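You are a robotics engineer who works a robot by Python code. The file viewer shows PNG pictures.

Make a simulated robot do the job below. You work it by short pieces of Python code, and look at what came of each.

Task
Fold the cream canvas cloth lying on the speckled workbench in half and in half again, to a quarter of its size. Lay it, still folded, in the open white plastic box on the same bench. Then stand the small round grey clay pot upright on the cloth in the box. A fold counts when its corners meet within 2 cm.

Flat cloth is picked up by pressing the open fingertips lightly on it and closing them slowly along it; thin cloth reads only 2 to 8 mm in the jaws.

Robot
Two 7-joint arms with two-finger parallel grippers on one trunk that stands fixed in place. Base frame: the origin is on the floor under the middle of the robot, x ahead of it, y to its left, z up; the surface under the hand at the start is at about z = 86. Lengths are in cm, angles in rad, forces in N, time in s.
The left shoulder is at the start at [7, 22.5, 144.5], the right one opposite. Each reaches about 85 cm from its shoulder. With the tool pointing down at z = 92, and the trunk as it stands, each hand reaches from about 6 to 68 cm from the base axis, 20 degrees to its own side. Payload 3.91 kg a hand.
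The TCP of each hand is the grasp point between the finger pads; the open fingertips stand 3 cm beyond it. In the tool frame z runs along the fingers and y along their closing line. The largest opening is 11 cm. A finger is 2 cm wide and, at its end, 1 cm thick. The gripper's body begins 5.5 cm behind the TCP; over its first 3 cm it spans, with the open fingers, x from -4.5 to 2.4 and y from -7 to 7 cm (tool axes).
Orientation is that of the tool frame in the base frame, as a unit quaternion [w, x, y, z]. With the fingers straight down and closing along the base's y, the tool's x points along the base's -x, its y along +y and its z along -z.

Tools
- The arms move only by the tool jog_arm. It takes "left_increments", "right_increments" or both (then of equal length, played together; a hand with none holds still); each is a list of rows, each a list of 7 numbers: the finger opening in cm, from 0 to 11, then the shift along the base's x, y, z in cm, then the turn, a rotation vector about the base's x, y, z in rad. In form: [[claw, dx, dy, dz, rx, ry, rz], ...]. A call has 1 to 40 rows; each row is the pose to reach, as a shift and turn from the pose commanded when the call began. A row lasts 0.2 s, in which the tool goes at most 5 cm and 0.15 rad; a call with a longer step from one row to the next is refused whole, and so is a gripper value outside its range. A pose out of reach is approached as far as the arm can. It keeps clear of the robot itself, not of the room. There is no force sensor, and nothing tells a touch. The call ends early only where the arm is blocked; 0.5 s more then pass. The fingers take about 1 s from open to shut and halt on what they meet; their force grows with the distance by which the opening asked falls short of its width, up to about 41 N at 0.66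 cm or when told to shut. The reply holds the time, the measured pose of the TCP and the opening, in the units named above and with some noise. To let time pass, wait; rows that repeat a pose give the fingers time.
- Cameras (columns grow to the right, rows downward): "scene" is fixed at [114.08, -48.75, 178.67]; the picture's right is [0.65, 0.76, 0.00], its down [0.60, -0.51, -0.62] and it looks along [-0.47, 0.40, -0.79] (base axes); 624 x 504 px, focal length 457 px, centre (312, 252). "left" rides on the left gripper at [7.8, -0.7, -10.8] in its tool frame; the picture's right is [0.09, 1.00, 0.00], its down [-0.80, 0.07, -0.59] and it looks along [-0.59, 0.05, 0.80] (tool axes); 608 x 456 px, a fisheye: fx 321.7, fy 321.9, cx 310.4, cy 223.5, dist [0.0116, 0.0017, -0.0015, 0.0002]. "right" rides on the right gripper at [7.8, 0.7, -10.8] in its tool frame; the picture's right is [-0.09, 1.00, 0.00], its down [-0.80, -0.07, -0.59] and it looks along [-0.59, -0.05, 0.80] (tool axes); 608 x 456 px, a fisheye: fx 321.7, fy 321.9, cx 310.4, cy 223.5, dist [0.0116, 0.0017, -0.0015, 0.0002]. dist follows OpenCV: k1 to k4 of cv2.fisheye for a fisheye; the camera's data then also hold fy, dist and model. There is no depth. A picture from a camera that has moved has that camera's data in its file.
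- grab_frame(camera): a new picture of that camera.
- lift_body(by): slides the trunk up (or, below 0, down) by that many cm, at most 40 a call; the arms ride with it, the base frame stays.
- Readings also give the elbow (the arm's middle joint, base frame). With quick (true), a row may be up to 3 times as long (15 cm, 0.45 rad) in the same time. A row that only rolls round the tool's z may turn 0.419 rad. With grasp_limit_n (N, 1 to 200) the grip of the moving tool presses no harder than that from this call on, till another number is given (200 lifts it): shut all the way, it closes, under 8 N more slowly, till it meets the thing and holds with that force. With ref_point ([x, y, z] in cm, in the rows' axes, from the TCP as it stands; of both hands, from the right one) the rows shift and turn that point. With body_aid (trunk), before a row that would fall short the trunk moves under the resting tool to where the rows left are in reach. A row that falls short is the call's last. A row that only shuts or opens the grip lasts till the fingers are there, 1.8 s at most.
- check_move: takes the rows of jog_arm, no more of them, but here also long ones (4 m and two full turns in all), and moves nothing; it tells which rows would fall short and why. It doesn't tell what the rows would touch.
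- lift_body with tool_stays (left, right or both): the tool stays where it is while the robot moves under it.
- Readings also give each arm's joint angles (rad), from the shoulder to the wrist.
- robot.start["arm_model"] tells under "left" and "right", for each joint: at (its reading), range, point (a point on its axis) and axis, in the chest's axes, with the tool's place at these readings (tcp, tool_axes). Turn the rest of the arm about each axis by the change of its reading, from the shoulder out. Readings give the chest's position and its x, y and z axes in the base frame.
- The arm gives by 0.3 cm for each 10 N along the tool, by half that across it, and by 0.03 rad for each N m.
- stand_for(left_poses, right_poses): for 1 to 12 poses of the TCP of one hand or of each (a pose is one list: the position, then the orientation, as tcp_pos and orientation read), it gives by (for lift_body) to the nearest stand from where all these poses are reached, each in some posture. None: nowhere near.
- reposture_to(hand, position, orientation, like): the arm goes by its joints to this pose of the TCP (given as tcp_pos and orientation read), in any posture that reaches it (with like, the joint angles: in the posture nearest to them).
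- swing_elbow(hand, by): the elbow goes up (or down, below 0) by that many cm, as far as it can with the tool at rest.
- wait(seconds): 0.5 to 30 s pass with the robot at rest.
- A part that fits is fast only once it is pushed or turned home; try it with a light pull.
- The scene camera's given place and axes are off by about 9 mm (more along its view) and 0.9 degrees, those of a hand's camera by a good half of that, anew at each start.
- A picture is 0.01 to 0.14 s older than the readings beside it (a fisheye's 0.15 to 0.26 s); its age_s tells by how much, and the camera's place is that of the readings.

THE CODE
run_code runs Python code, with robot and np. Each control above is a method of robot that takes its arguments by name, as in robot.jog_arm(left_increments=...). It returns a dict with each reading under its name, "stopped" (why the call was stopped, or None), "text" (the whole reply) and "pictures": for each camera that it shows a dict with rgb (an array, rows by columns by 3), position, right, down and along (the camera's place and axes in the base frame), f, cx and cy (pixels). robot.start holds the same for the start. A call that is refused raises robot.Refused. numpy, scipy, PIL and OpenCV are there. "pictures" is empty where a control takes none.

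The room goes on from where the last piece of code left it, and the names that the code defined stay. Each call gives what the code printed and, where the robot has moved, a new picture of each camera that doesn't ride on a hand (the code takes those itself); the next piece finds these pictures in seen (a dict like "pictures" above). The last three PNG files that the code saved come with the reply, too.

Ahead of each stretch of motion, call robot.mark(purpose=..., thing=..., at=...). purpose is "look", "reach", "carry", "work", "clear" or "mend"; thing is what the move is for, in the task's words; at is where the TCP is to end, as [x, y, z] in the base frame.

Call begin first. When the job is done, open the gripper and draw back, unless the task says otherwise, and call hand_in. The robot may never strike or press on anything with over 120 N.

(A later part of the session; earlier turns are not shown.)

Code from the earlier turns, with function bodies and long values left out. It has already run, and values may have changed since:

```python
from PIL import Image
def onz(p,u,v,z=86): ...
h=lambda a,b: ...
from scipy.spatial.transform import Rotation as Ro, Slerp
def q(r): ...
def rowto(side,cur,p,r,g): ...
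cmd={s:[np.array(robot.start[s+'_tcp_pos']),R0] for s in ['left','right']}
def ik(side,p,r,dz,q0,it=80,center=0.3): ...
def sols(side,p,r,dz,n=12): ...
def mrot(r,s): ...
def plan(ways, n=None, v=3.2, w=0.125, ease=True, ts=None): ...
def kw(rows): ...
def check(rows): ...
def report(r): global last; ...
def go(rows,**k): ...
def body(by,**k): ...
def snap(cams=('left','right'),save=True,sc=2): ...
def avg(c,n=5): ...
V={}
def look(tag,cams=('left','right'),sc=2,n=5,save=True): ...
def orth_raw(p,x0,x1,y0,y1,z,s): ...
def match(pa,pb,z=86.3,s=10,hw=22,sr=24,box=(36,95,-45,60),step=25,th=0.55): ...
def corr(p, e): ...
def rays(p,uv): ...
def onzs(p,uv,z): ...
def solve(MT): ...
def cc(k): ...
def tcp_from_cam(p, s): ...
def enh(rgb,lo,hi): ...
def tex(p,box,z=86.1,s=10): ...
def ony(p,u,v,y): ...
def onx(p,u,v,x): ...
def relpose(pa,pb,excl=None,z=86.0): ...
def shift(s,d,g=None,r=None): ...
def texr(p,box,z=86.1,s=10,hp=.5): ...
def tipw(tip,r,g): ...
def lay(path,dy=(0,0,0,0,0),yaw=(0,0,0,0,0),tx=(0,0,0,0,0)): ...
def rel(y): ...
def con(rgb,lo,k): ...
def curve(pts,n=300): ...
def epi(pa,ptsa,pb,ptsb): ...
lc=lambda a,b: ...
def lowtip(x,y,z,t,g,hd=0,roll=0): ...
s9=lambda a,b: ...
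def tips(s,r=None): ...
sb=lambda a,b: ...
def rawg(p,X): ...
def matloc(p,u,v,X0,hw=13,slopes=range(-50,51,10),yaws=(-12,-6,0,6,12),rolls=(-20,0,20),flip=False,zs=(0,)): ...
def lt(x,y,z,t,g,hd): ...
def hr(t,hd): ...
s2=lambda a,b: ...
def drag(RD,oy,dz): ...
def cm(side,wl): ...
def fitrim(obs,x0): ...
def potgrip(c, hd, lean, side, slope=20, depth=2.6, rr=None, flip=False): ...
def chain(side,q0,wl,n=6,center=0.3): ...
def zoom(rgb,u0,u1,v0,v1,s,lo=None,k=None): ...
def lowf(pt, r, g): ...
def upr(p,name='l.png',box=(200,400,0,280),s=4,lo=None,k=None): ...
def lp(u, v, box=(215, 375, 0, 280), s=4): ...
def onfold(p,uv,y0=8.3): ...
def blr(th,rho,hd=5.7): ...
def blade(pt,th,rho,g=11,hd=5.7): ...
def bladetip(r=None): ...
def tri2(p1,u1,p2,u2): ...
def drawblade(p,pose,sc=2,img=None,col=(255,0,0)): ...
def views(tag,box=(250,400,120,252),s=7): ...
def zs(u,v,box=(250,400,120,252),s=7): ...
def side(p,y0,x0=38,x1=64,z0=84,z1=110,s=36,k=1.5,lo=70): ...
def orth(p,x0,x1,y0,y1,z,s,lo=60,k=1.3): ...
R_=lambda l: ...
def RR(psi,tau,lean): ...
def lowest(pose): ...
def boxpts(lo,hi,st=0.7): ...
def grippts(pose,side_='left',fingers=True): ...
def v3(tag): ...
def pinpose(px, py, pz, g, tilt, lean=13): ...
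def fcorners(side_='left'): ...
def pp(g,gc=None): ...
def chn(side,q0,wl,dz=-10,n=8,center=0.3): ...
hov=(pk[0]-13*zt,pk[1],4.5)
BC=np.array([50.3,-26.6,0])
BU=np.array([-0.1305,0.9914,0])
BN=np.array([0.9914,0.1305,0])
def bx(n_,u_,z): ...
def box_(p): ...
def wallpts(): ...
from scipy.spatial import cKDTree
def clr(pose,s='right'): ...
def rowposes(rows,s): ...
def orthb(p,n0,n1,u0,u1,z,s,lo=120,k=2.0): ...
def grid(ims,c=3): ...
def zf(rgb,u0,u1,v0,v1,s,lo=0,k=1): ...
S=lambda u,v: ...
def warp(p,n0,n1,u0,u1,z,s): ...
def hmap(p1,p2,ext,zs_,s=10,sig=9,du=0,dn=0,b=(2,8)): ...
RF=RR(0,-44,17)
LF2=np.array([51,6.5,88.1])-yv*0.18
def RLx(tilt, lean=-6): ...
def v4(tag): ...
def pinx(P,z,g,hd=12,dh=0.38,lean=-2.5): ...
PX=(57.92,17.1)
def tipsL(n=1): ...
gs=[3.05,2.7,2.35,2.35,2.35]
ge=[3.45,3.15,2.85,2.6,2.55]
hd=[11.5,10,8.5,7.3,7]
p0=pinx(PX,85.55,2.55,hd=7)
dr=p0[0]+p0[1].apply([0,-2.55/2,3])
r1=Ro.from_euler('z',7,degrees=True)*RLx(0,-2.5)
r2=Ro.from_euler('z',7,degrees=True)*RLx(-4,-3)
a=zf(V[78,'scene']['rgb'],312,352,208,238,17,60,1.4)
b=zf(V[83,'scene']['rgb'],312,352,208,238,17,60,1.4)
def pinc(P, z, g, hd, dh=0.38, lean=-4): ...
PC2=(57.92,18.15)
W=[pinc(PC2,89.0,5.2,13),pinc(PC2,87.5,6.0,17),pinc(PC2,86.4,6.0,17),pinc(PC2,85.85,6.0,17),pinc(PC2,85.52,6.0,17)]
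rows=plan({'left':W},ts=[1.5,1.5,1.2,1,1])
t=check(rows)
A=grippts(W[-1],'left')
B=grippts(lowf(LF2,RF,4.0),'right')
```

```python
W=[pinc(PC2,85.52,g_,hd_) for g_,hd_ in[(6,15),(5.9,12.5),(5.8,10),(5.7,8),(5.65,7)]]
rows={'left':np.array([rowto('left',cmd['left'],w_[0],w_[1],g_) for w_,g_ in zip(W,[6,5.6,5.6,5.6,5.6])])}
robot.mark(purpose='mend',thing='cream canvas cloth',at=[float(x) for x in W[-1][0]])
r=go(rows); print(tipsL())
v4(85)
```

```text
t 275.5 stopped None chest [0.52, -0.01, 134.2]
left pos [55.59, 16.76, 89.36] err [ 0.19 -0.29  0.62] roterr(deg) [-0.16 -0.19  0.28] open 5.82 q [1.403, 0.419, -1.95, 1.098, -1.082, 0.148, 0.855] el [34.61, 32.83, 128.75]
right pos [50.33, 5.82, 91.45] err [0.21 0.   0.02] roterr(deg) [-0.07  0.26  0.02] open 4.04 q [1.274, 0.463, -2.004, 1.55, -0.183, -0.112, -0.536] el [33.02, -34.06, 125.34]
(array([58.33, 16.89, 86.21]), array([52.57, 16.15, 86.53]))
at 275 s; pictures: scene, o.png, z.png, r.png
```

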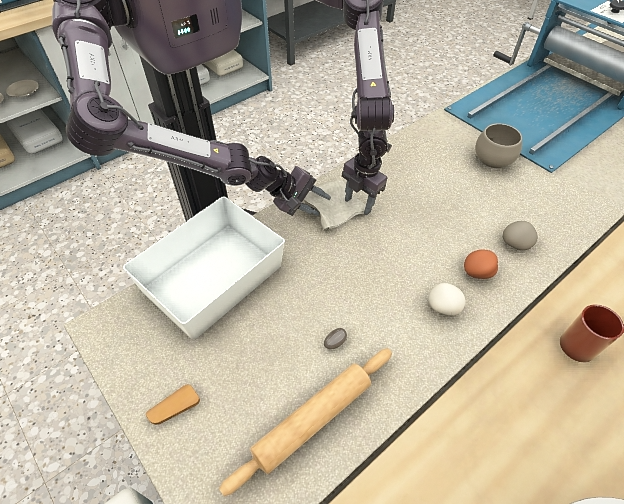

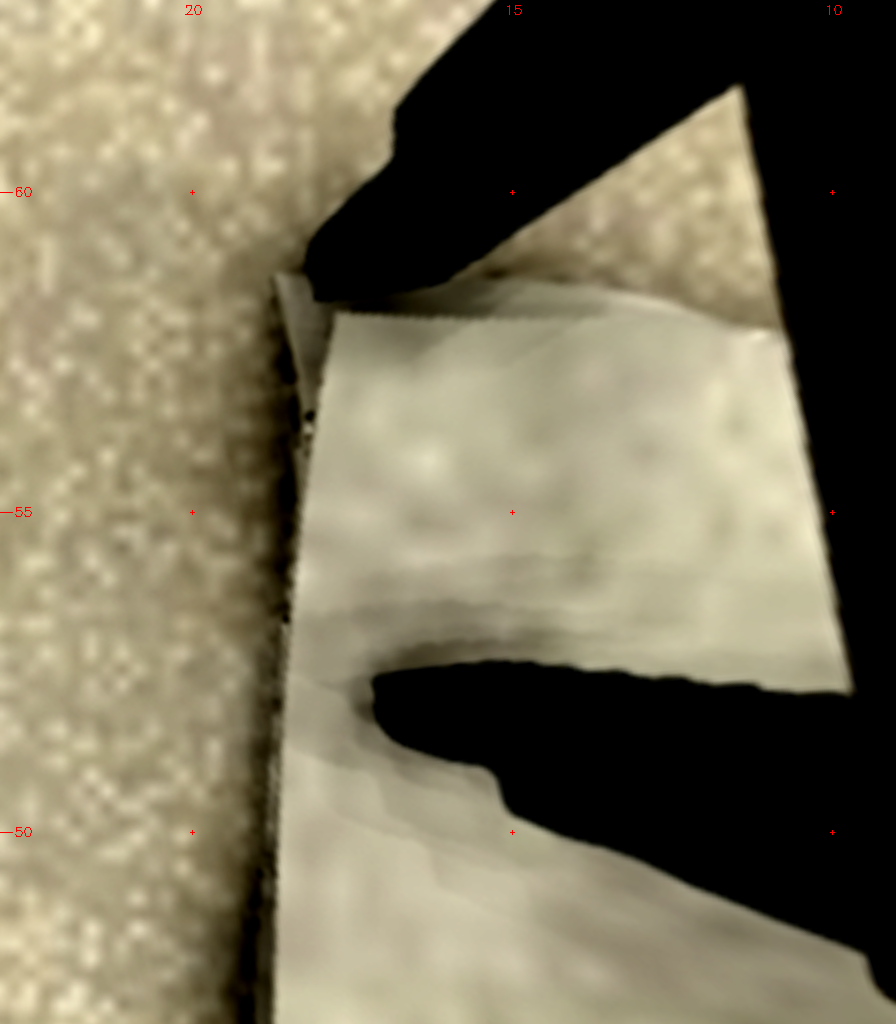

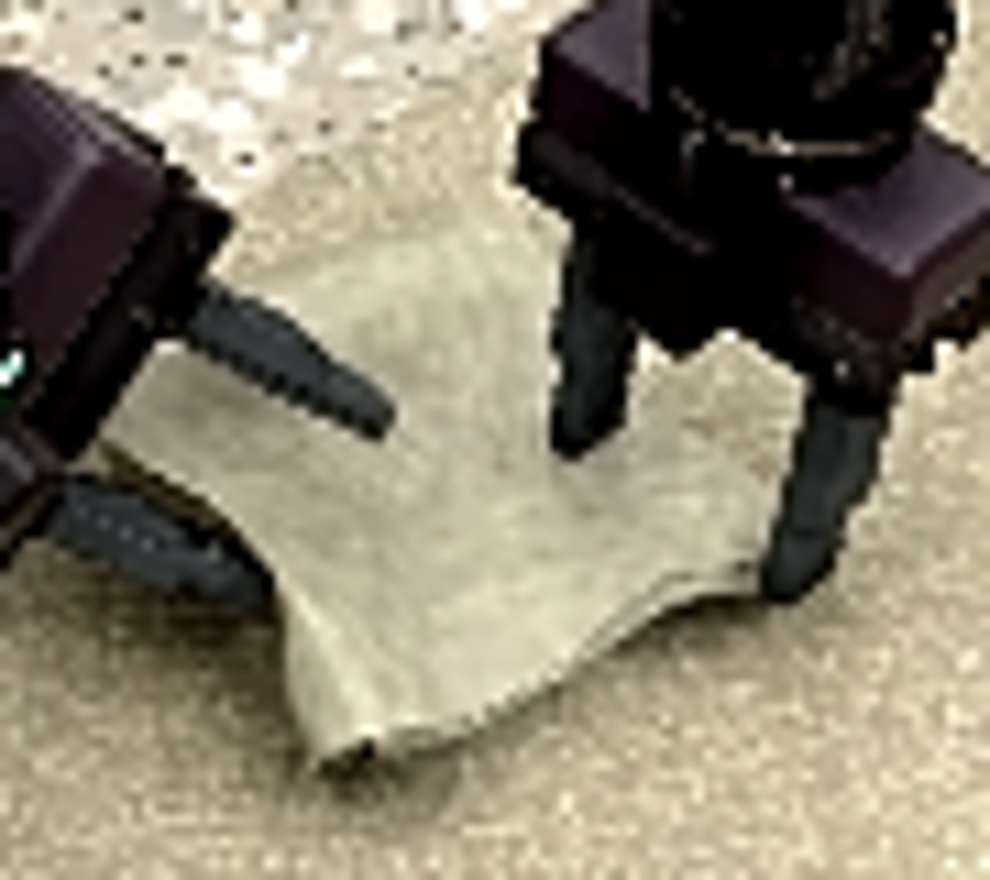

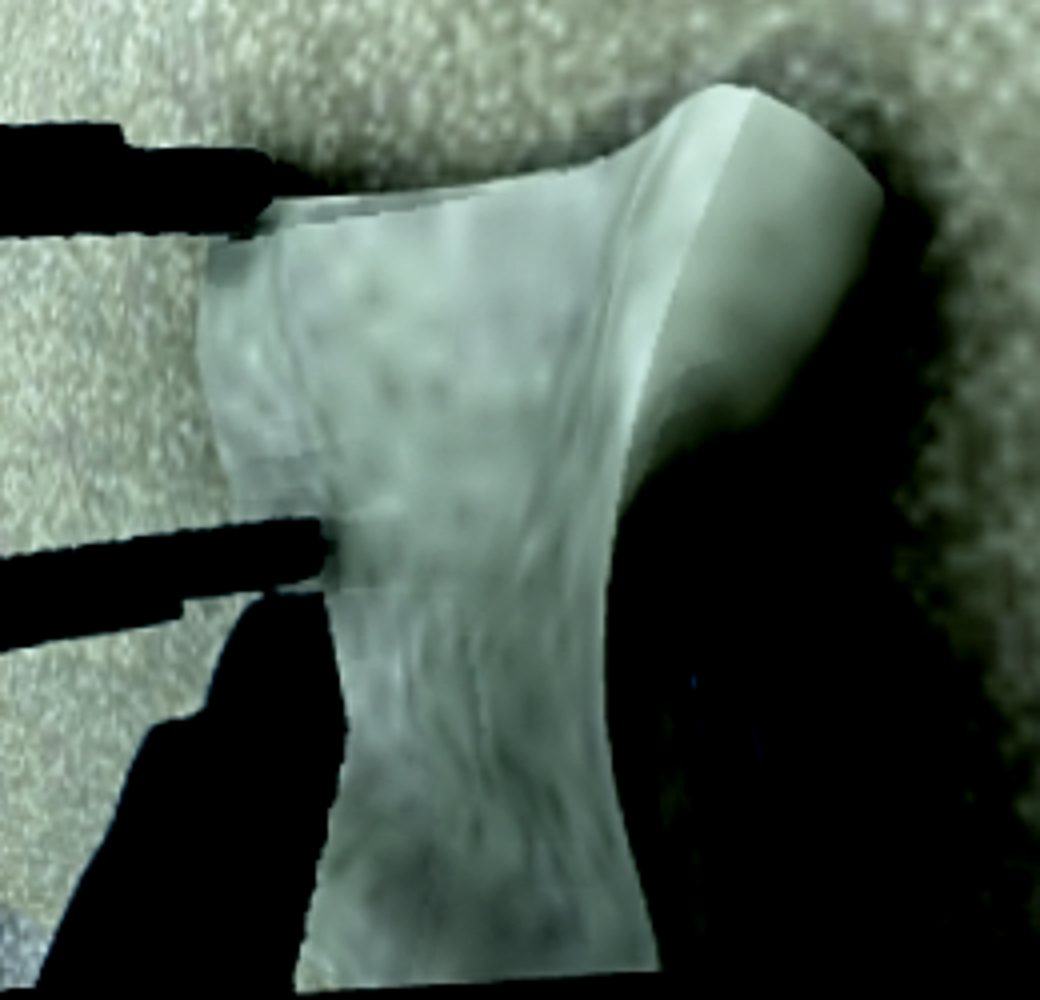

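```python
p0=pinc(PC2,85.52,5.65,7); dr=p0[0]+p0[1].apply([1,-5.65/2,3])
def aboutdr(tilt,dz): 
    r_=Ro.from_euler('z',7,degrees=True)*RLx(tilt,-4); return (dr+[0,0,dz]-r_.apply([1,-5.65/2,3]),r_,5.6)
WLf=[aboutdr(1,0.05),aboutdr(-2,0.1),aboutdr(-4,0.1)]+[aboutdr(-4,0.1)]*6
gs=[4.0,4.0,3.2,2.4,1.6,0.8,0,0,0]; ge=[4.0,4.0,3.9,3.3,2.5,1.7,1.0,0.55,0.4]
rows={'left':np.array([rowto('left',cmd['left'],*w_) for w_ in WLf]),'right':np.array([rowto('right',cmd['right'],lowf(LF2+[0,0.3*min(1,i/5),0],RF,b)[0],RF,a) for i,(a,b) in enumerate(zip(gs,ge))])}
t=check(rows); assert 'every row' in t
robot.mark(purpose='reach',thing='cream canvas cloth',at=[float(x) for x in lowf(LF2+[0,.3,0],RF,.4)[0]])
r=go(rows); print(tipsL())
v4(86)
```

```text
9 rows: every row is in reach
t 277.4 stopped None chest [0.64, 0.08, 133.66]
left pos [55.06, 16.79, 89.72] err [ 0.06 -0.21  0.52] roterr(deg) [-0.39  0.08 -0.06] open 5.5 q [1.447, 0.513, -1.977, 1.312, -0.988, -0.005, 0.944] el [33.74, 35.84, 129.86]
right pos [50.15, 4.97, 90.46] err [0.03 0.15 0.28] roterr(deg) [ 0.82 -0.06  0.02] open 0.37 q [1.257, 0.485, -2.011, 1.55, -0.148, -0.099, -0.565] el [32.81, -34.95, 124.41]
(array([58.01, 16.92, 86.92]), array([52.57, 16.25, 86.55]))
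at 277 s; pictures: scene, o.png, z.png, r.png
```

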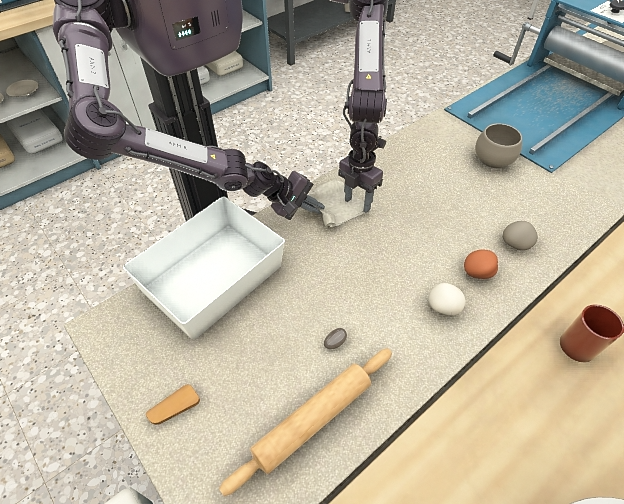

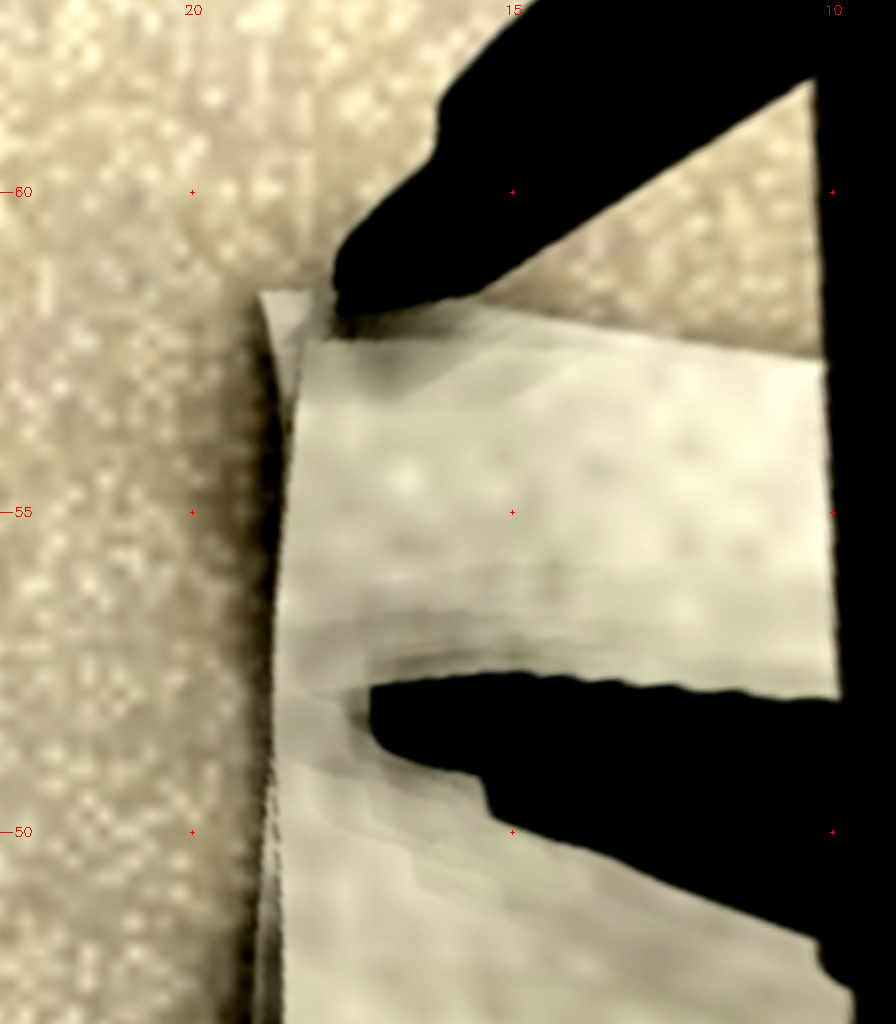

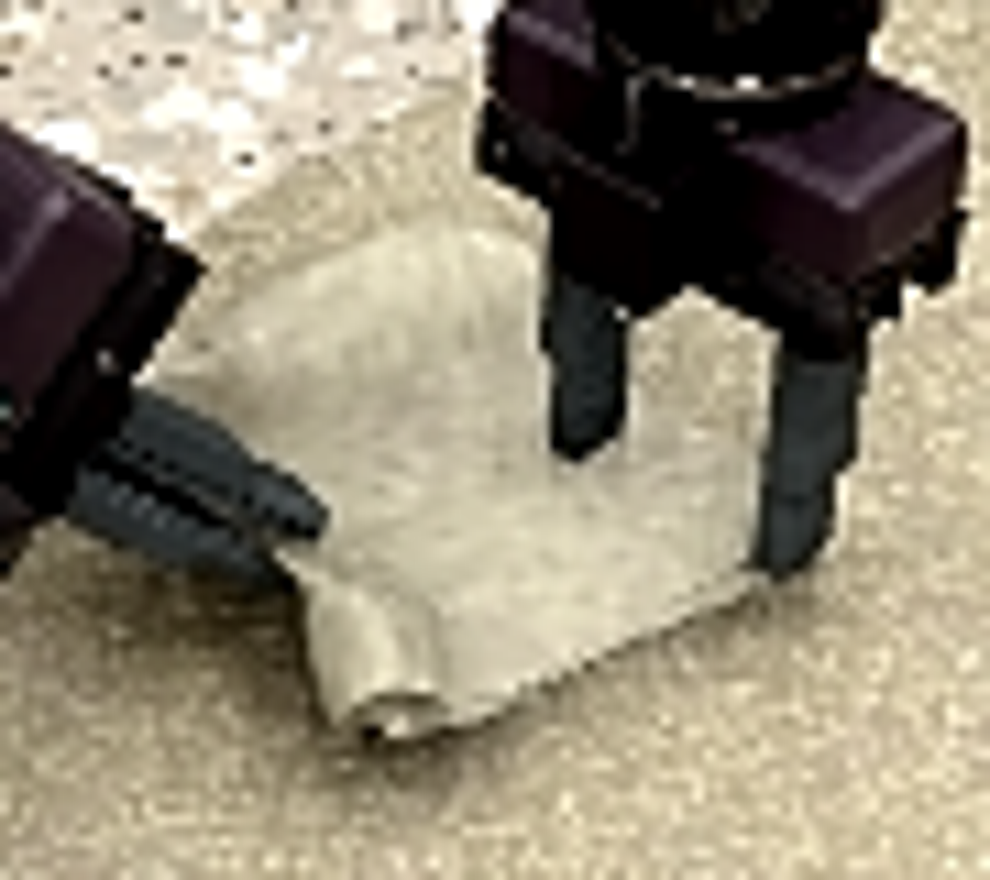

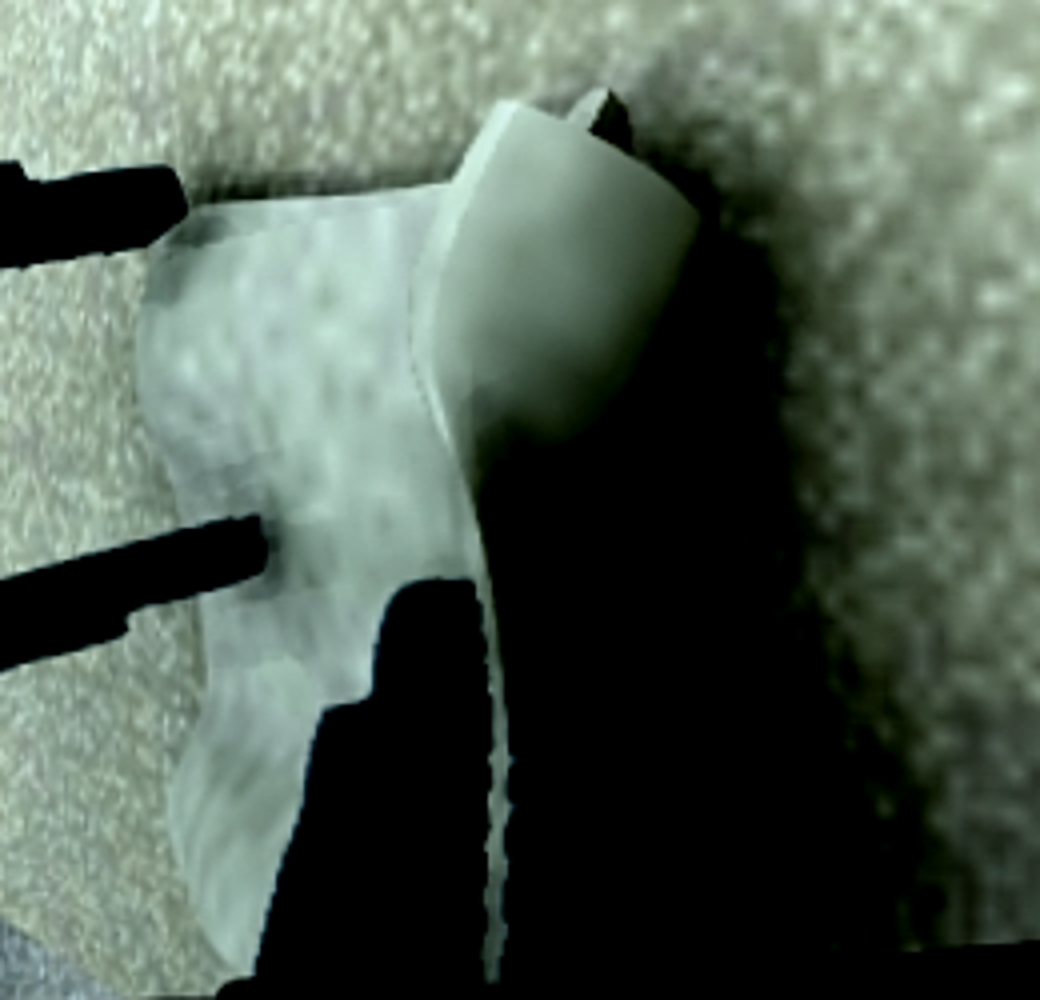

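```python
rL=cmd['left'][1]
def slerp(a,b,t): return Ro.from_rotvec((b*a.inv()).as_rotvec()*t)*a
WLl=[(cmd['left'][0]+[0,0.3,2.5],rL,5.5),(np.array([55.5,23,97.5]),slerp(rL,hov[1],.15),5.3),(np.array([57,40,105]),slerp(rL,hov[1],.6),4.8),hov]
rl=plan({'left':WLl},v=3.4)['left']
WR=[tipw((51,7.5,93),RR(0,-40,17),0),tipw((50.5,6,103),RR(1,-28,19),0),tipw((50,-3,112),RR(4,-12,20),0),tipw(bx(0,8,113),RR(7,6,20),0),tipw(bx(-0.5,-5,112),RR(7.5,28,20),0),tipw(bx(-0.5,-16,109.8),RR(7.5,45,20),0)]
rr_=plan({'right':WR},v=3.2,w=0.11)['right']
rr_=np.vstack([np.zeros((3,7)),rr_]); n=max(len(rr_),len(rl))
pad=lambda a:np.vstack([a]+[a[-1:]]*(n-len(a)))
rows={'left':pad(rl),'right':pad(rr_)}; t=check(rows)
cl=[clr(p_)[0] for p_ in rowposes(rows,'right')]
gap=[round(float(cKDTree(grippts(a,'left')).query(grippts(b,'right'))[0].min()),1) for a,b in list(zip(rowposes(rows,'left'),rowposes(rows,'right')))[:14]]
print(min(cl),gap)
assert 'every row' in t and min(cl)>3 and min(gap)>3
robot.mark(purpose='carry',thing='cream canvas cloth',at=[float(x) for x in WR[-1][0]])
r=go(rows)
V[87,'right']=avg('right',8); V[87,'scene']=avg('scene',16)
zoom(V[87,'scene']['rgb'],70,210,200,345,7,40,1.15).save('z.png')
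Image.fromarray(V[87,'right']['rgb']).resize((1216,912),Image.BICUBIC).save('r.png')
```

```text
26 rows: every row is in reach
4.52 [7.2, 7.8, 9.9, 12.0, 13.5, 15.2, 16.7, 18.5, 19.2, 20.2, 22.9, 26.9, 31.3, 36.3]
t 283.1 stopped None chest [0.59, 0.16, 133.97]
left pos [58.34, 58.91, 104.08] err [-0.25  0.25  0.03] roterr(deg) [-0.03  0.09 -0.31] open 4.54 q [1.749, 1.11, -2.157, 1.311, -0.883, -0.536, -0.929] el [21.59, 48.69, 135.27]
right pos [50.67, -41.13, 111.81] err [ 0.06 -0.44  0.02] roterr(deg) [-0.07 -0.04  0.03] open 0.36 q [2.215, 0.862, -2.492, 1.984, -1.381, -0.571, -0.792] el [24.41, -44.59, 144.88]
at 284 s; pictures: scene, z.png, r.png
```

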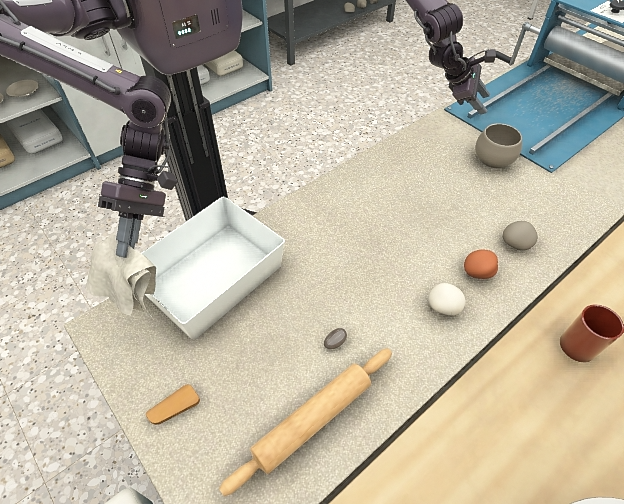

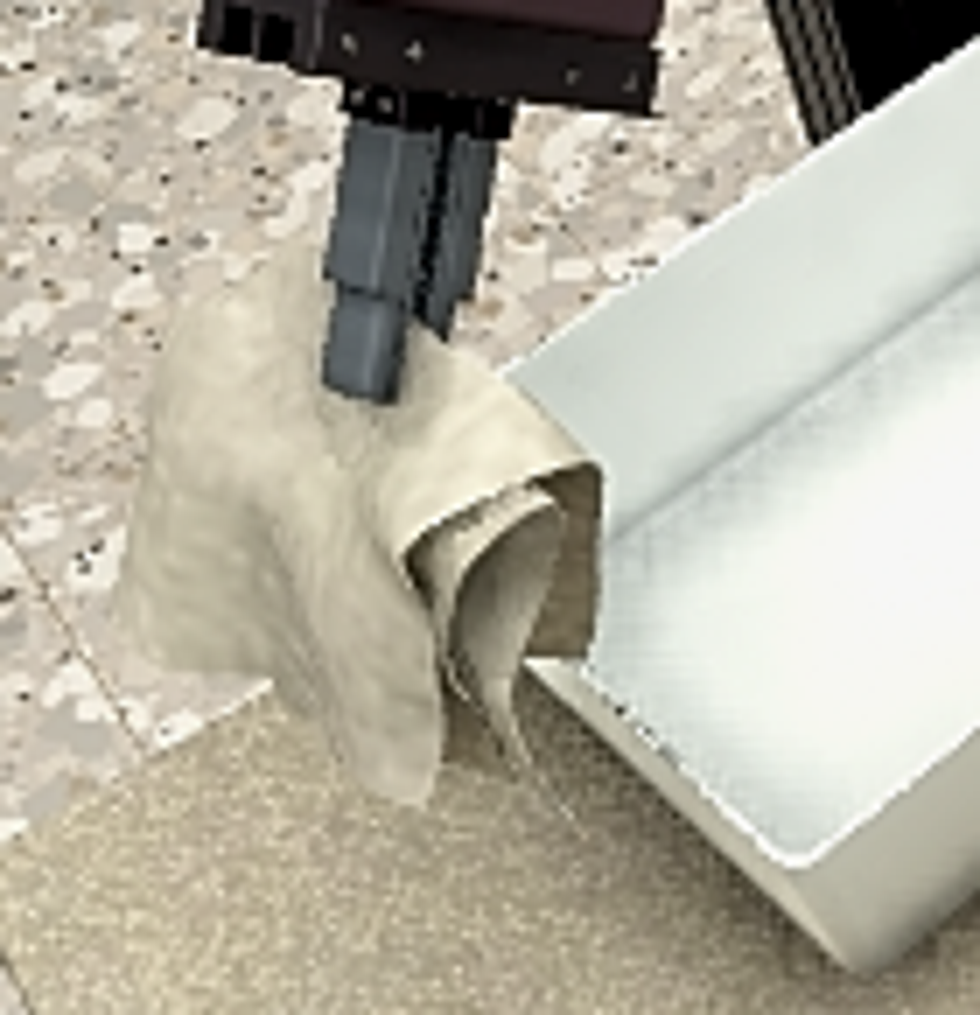

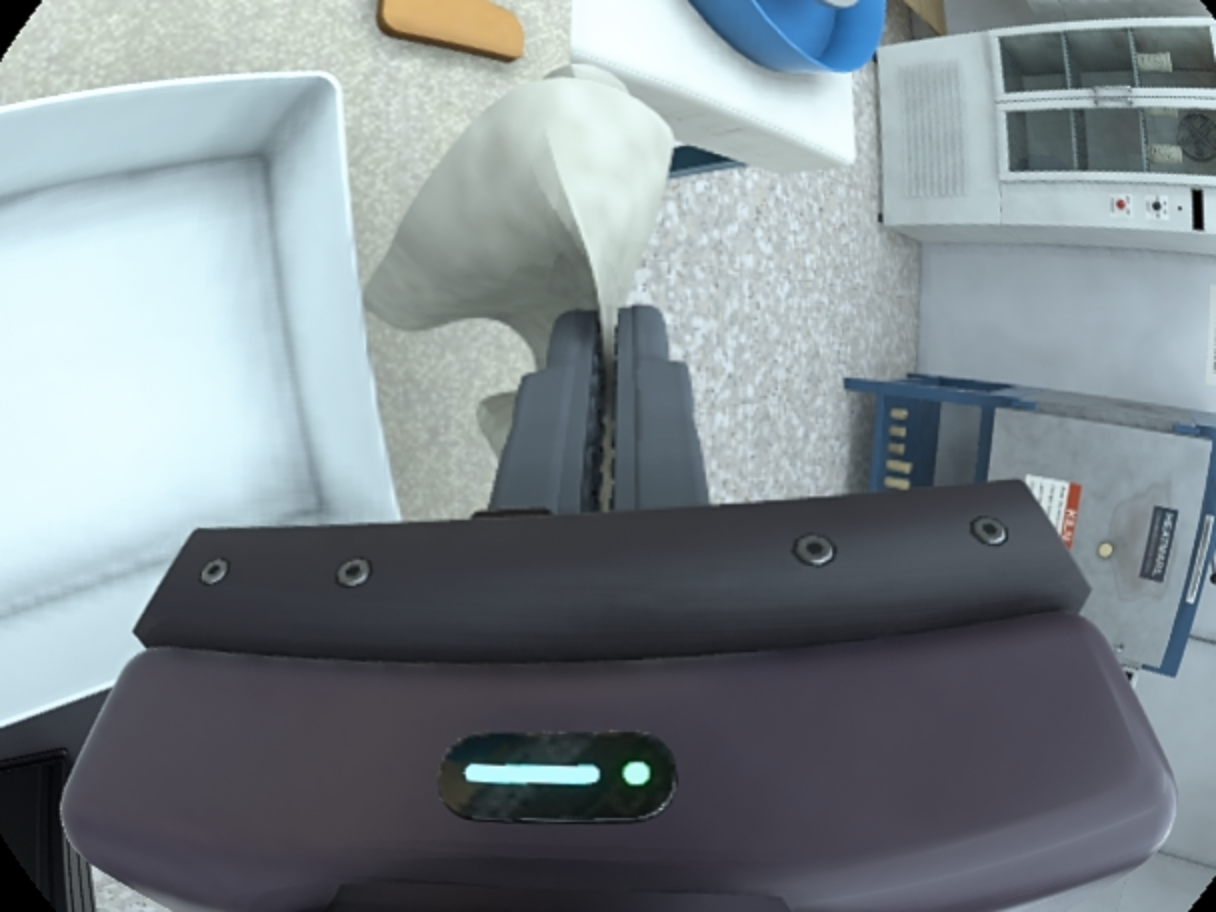

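```python
W1=[tipw(bx(0,-19.5,110),RR(7.5,22,20),0),tipw(bx(0.8,-21.5,108.5),RR(7.5,-8,20),0)]
rows=plan({'right':W1},v=2.5,w=0.11); t=check(rows); chain('right',last['right_joint angles'],W1)
assert 'every row' in t
robot.mark(purpose='carry',thing='cream canvas cloth',at=[float(x) for x in W1[-1][0]])
r=go(rows)
V[88,'right']=avg('right',8); V[88,'scene']=avg('scene',20)
zoom(V[88,'scene']['rgb'],60,200,220,365,7,40,1.15).save('z.png')
Image.fromarray(V[88,'right']['rgb']).resize((1216,912),Image.BICUBIC).save('r.png')
```

```text
11 rows: every row is in reach
   [ 51.7 -45.  112.6] q [ 2.    1.29 -2.02  1.8  -1.3  -0.36 -1.3 ] err 0.00 margin 0.17 el [ 16.53 -50.85 137.94]
   [ 52.9 -48.3 111.3] q [ 1.84  1.34 -1.85  1.41 -1.21  0.21 -1.56] err 0.00 margin 0.26 el [ 15.66 -51.29 136.26]
t 287.1 stopped None chest [0.57, -0.06, 133.81]
left pos [58.39, 58.89, 104.24] err [-0.2   0.23  0.19] roterr(deg) [-0.03  0.09 -0.31] open 4.54 q [1.752, 1.11, -2.157, 1.312, -0.887, -0.536, -0.93] el [21.57, 48.8, 135.21]
right pos [52.82, -48.25, 111.2] err [-0.11  0.08 -0.09] roterr(deg) [ 0.27 -0.16 -0.1 ] open 0.36 q [2.11, 1.337, -2.166, 1.457, -1.155, 0.265, -1.517] el [14.95, -51.16, 137.53]
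at 288 s; pictures: scene, z.png, r.png
```

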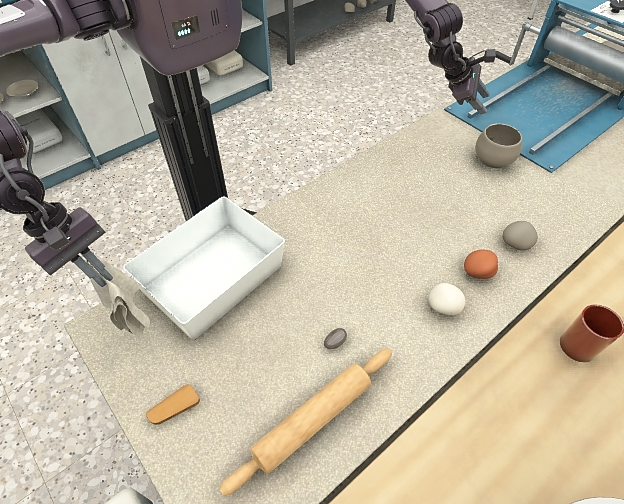

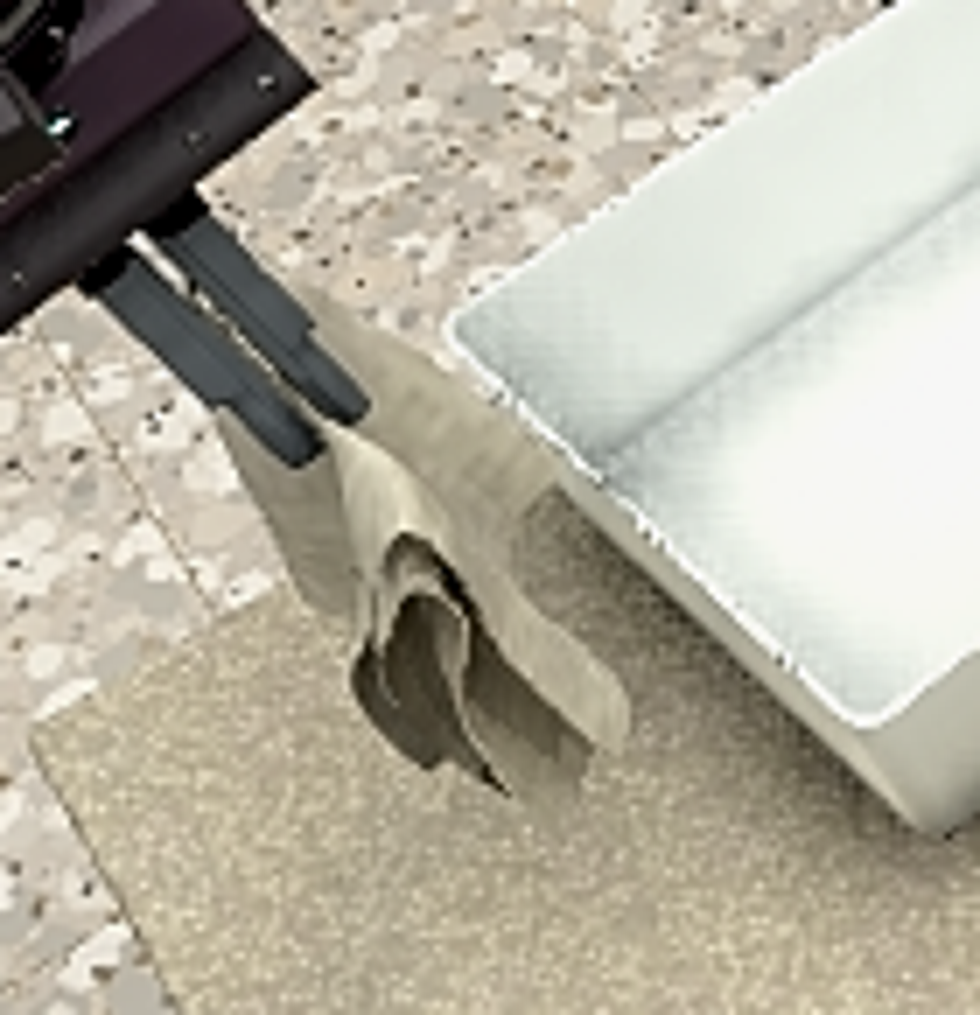

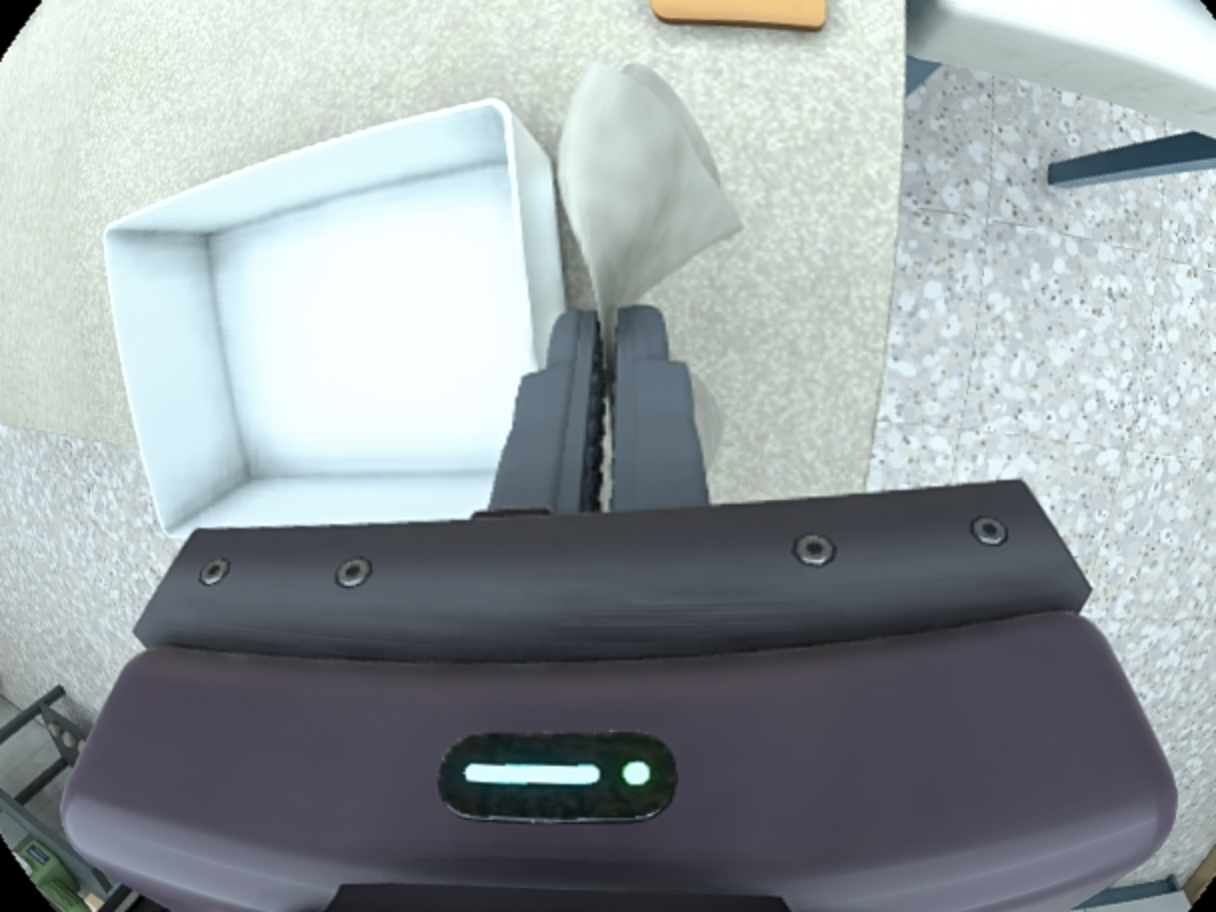

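```python
WA=[tipw(bx(1.6,-21,103.5),RR(7.5,-8,20),0),tipw(bx(2.0,-18.5,100.8),RR(7.5,-6,19),0),tipw(bx(1.5,-14.5,99.0),RR(7.5,6,18),0),tipw(bx(0.2,-9.5,96.6),RR(7,26,17),0)]
rows=plan({'right':WA},v=2.0,w=0.1); t=check(rows); cl=[clr(p_)[0] for p_ in rowposes(rows,'right')]; print(cl)
assert 'every row' in t and min(cl)>1.2
robot.mark(purpose='carry',thing='cream canvas cloth',at=[float(x) for x in WA[-1][0]])
r=go(rows)
V[89,'right']=avg('right',8); V[89,'scene']=avg('scene',20)
zoom(V[89,'scene']['rgb'],105,225,220,340,8,40,1.15).save('z.png')
Image.fromarray(V[89,'right']['rgb']).resize((1216,912),Image.BICUBIC).save('r.png')
```

```text
13 rows: every row is in reach
[12.42, 10.94, 9.35, 7.78, 5.87, 4.3, 3.14, 2.5, 2.08, 2.11, 2.93, 3.7, 4.05]
t 291.2 stopped None chest [0.47, 0.18, 134.28]
left pos [58.47, 58.87, 104.2] err [-0.12  0.21  0.15] roterr(deg) [-0.03  0.09 -0.31] open 4.54 q [1.742, 1.107, -2.159, 1.309, -0.878, -0.536, -0.929] el [21.95, 48.58, 135.75]
right pos [50.66, -34.77, 99.32] err [-0.05  0.08  0.14] roterr(deg) [-0.51  0.08  0.37] open 0.32 q [1.703, 0.929, -2.124, 1.817, -1.197, -0.567, -0.885] el [26.34, -45.56, 135.8]
at 292 s; pictures: scene, z.png, r.png
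```

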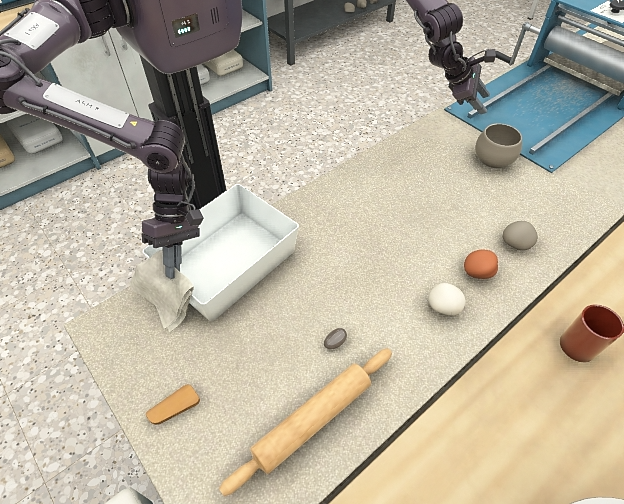

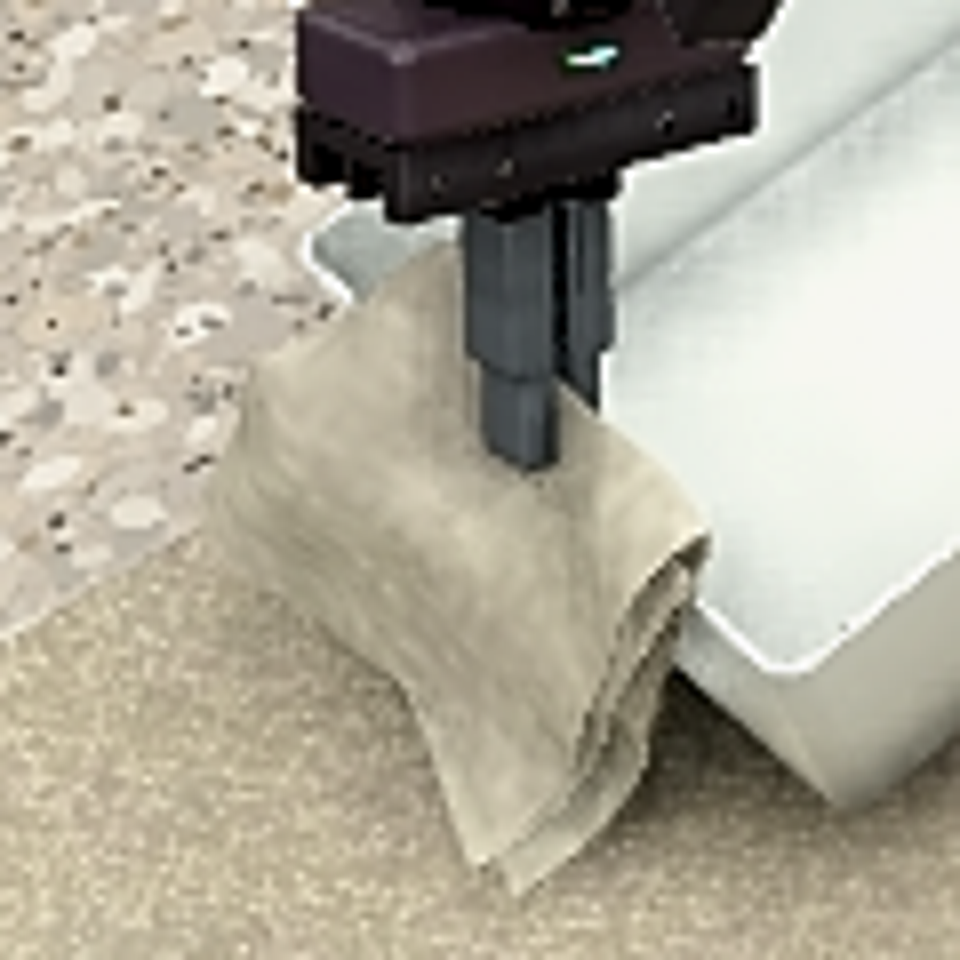

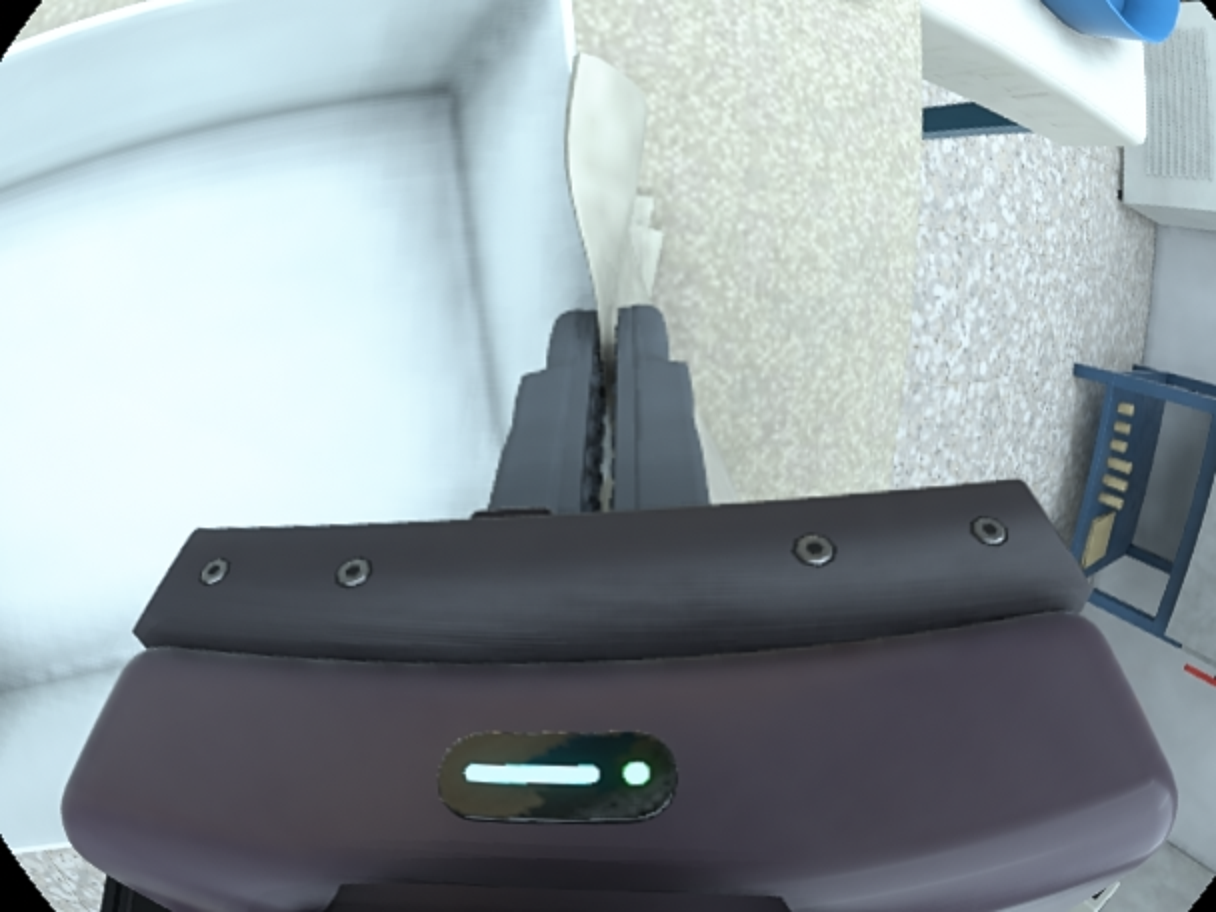

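```python
V[89,'scene']=avg('scene',30)
im=np.hstack([zf(V[88,'scene']['rgb'],115,310,175,345,4),zf(V[89,'scene']['rgb'],115,310,175,345,4)]); Image.fromarray(im).save('z.png')
ps=cc((89,'scene')); pr=cc((89,'right'))
Image.fromarray(np.hstack([orthb(cc((88,'scene')),-14,14,-18,24,96.2,17,lo=0,k=1),orthb(ps,-14,14,-18,24,96.2,17,lo=0,k=1)])).save('o.png')
print('right rim',[box_(onz(pr,*h(*uv),96.2)) for uv in [(570,10),(572,45)]],'floor',[box_(onz(pr,*h(*uv),86.8)) for uv in [(450,92),(490,400),(10,185)]])
```

```text
right rim [array([ 8.65, -9.69, 96.2 ]), array([ 7.69, -9.65, 96.2 ])] floor [array([ 8.87, -8.37, 86.8 ]), array([-3.23, -8.47, 86.8 ]), array([ 8.86,  8.9 , 86.8 ])]
at 292 s; pictures: z.png, o.png
```

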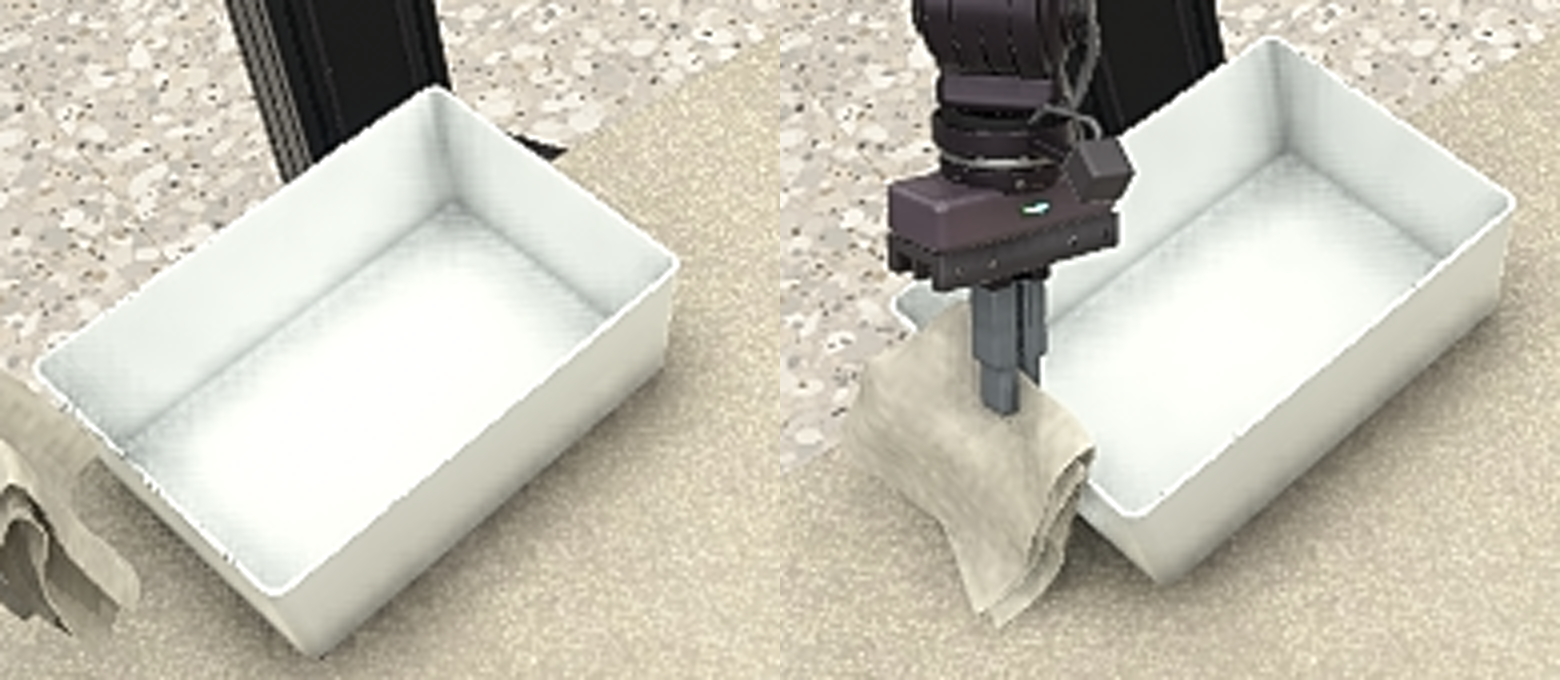

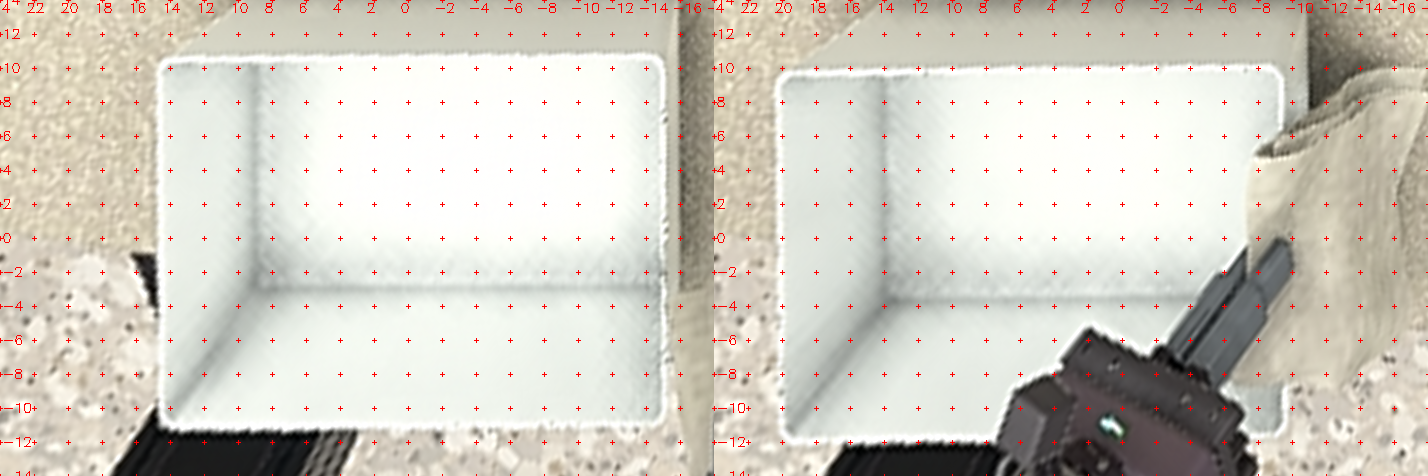

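```python
BC0=BC.copy(); BC=BC0+BU*5.75-BN*0.65; BOXT=cKDTree(wallpts())
print('tips now',box_(np.mean(tips('right'),0)), clr((cmd['right'][0],cmd['right'][1],.4)))
WA=[tipw(bx(0.8,-15.7,98.6),RR(7,33,17),0),tipw(bx(0.7,-15.3,100.6),RR(7,43,17),0),tipw(bx(0.6,-12.5,101),RR(7,48,17),0),tipw(bx(0.4,-9,99.5),RR(7,48,17),0)]
rows=plan({'right':WA},v=1.6,w=0.1); t=check(rows); cl=[clr(p_)[0] for p_ in rowposes(rows,'right')]; print(cl)
assert 'every row' in t
robot.mark(purpose='carry',thing='cream canvas cloth',at=[float(x) for x in WA[-1][0]])
r=go(rows)
V[90,'right']=avg('right',8); V[90,'scene']=avg('scene',20)
zoom(V[90,'scene']['rgb'],120,240,200,320,8,40,1.15).save('z.png')
Image.fromarray(V[90,'right']['rgb']).resize((1216,912),Image.BICUBIC).save('r.png')
Image.fromarray(orthb(cc((90,'scene')),-14,14,-18,20,96.2,22,lo=0,k=1)).save('o.png')
```

```text
tips now [  0.81 -15.18  96.75] (0.09, array([  0.86, -14.62,  96.29]))
10 rows: every row is in reach
[0.28, 1.3, 2.44, 3.23, 3.6, 4.35, 5.13, 5.73, 6.0, 6.1]
t 294.8 stopped None chest [0.57, 0.22, 134.09]
left pos [58.48, 58.91, 104.19] err [-0.11  0.25  0.14] roterr(deg) [ 0.04  0.09 -0.18] open 4.54 q [1.738, 1.117, -2.136, 1.314, -0.888, -0.545, -0.935] el [21.61, 48.81, 135.65]
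right pos [49.31, -27.94, 101.34] err [-0.04 -0.09 -0.08] roterr(deg) [0.12 0.25 0.14] open 0.34 q [1.859, 0.22, -2.489, 1.798, -1.44, -0.368, -0.23] el [35.93, -27.98, 140.82]
at 295 s; pictures: scene, z.png, r.png, o.png
```

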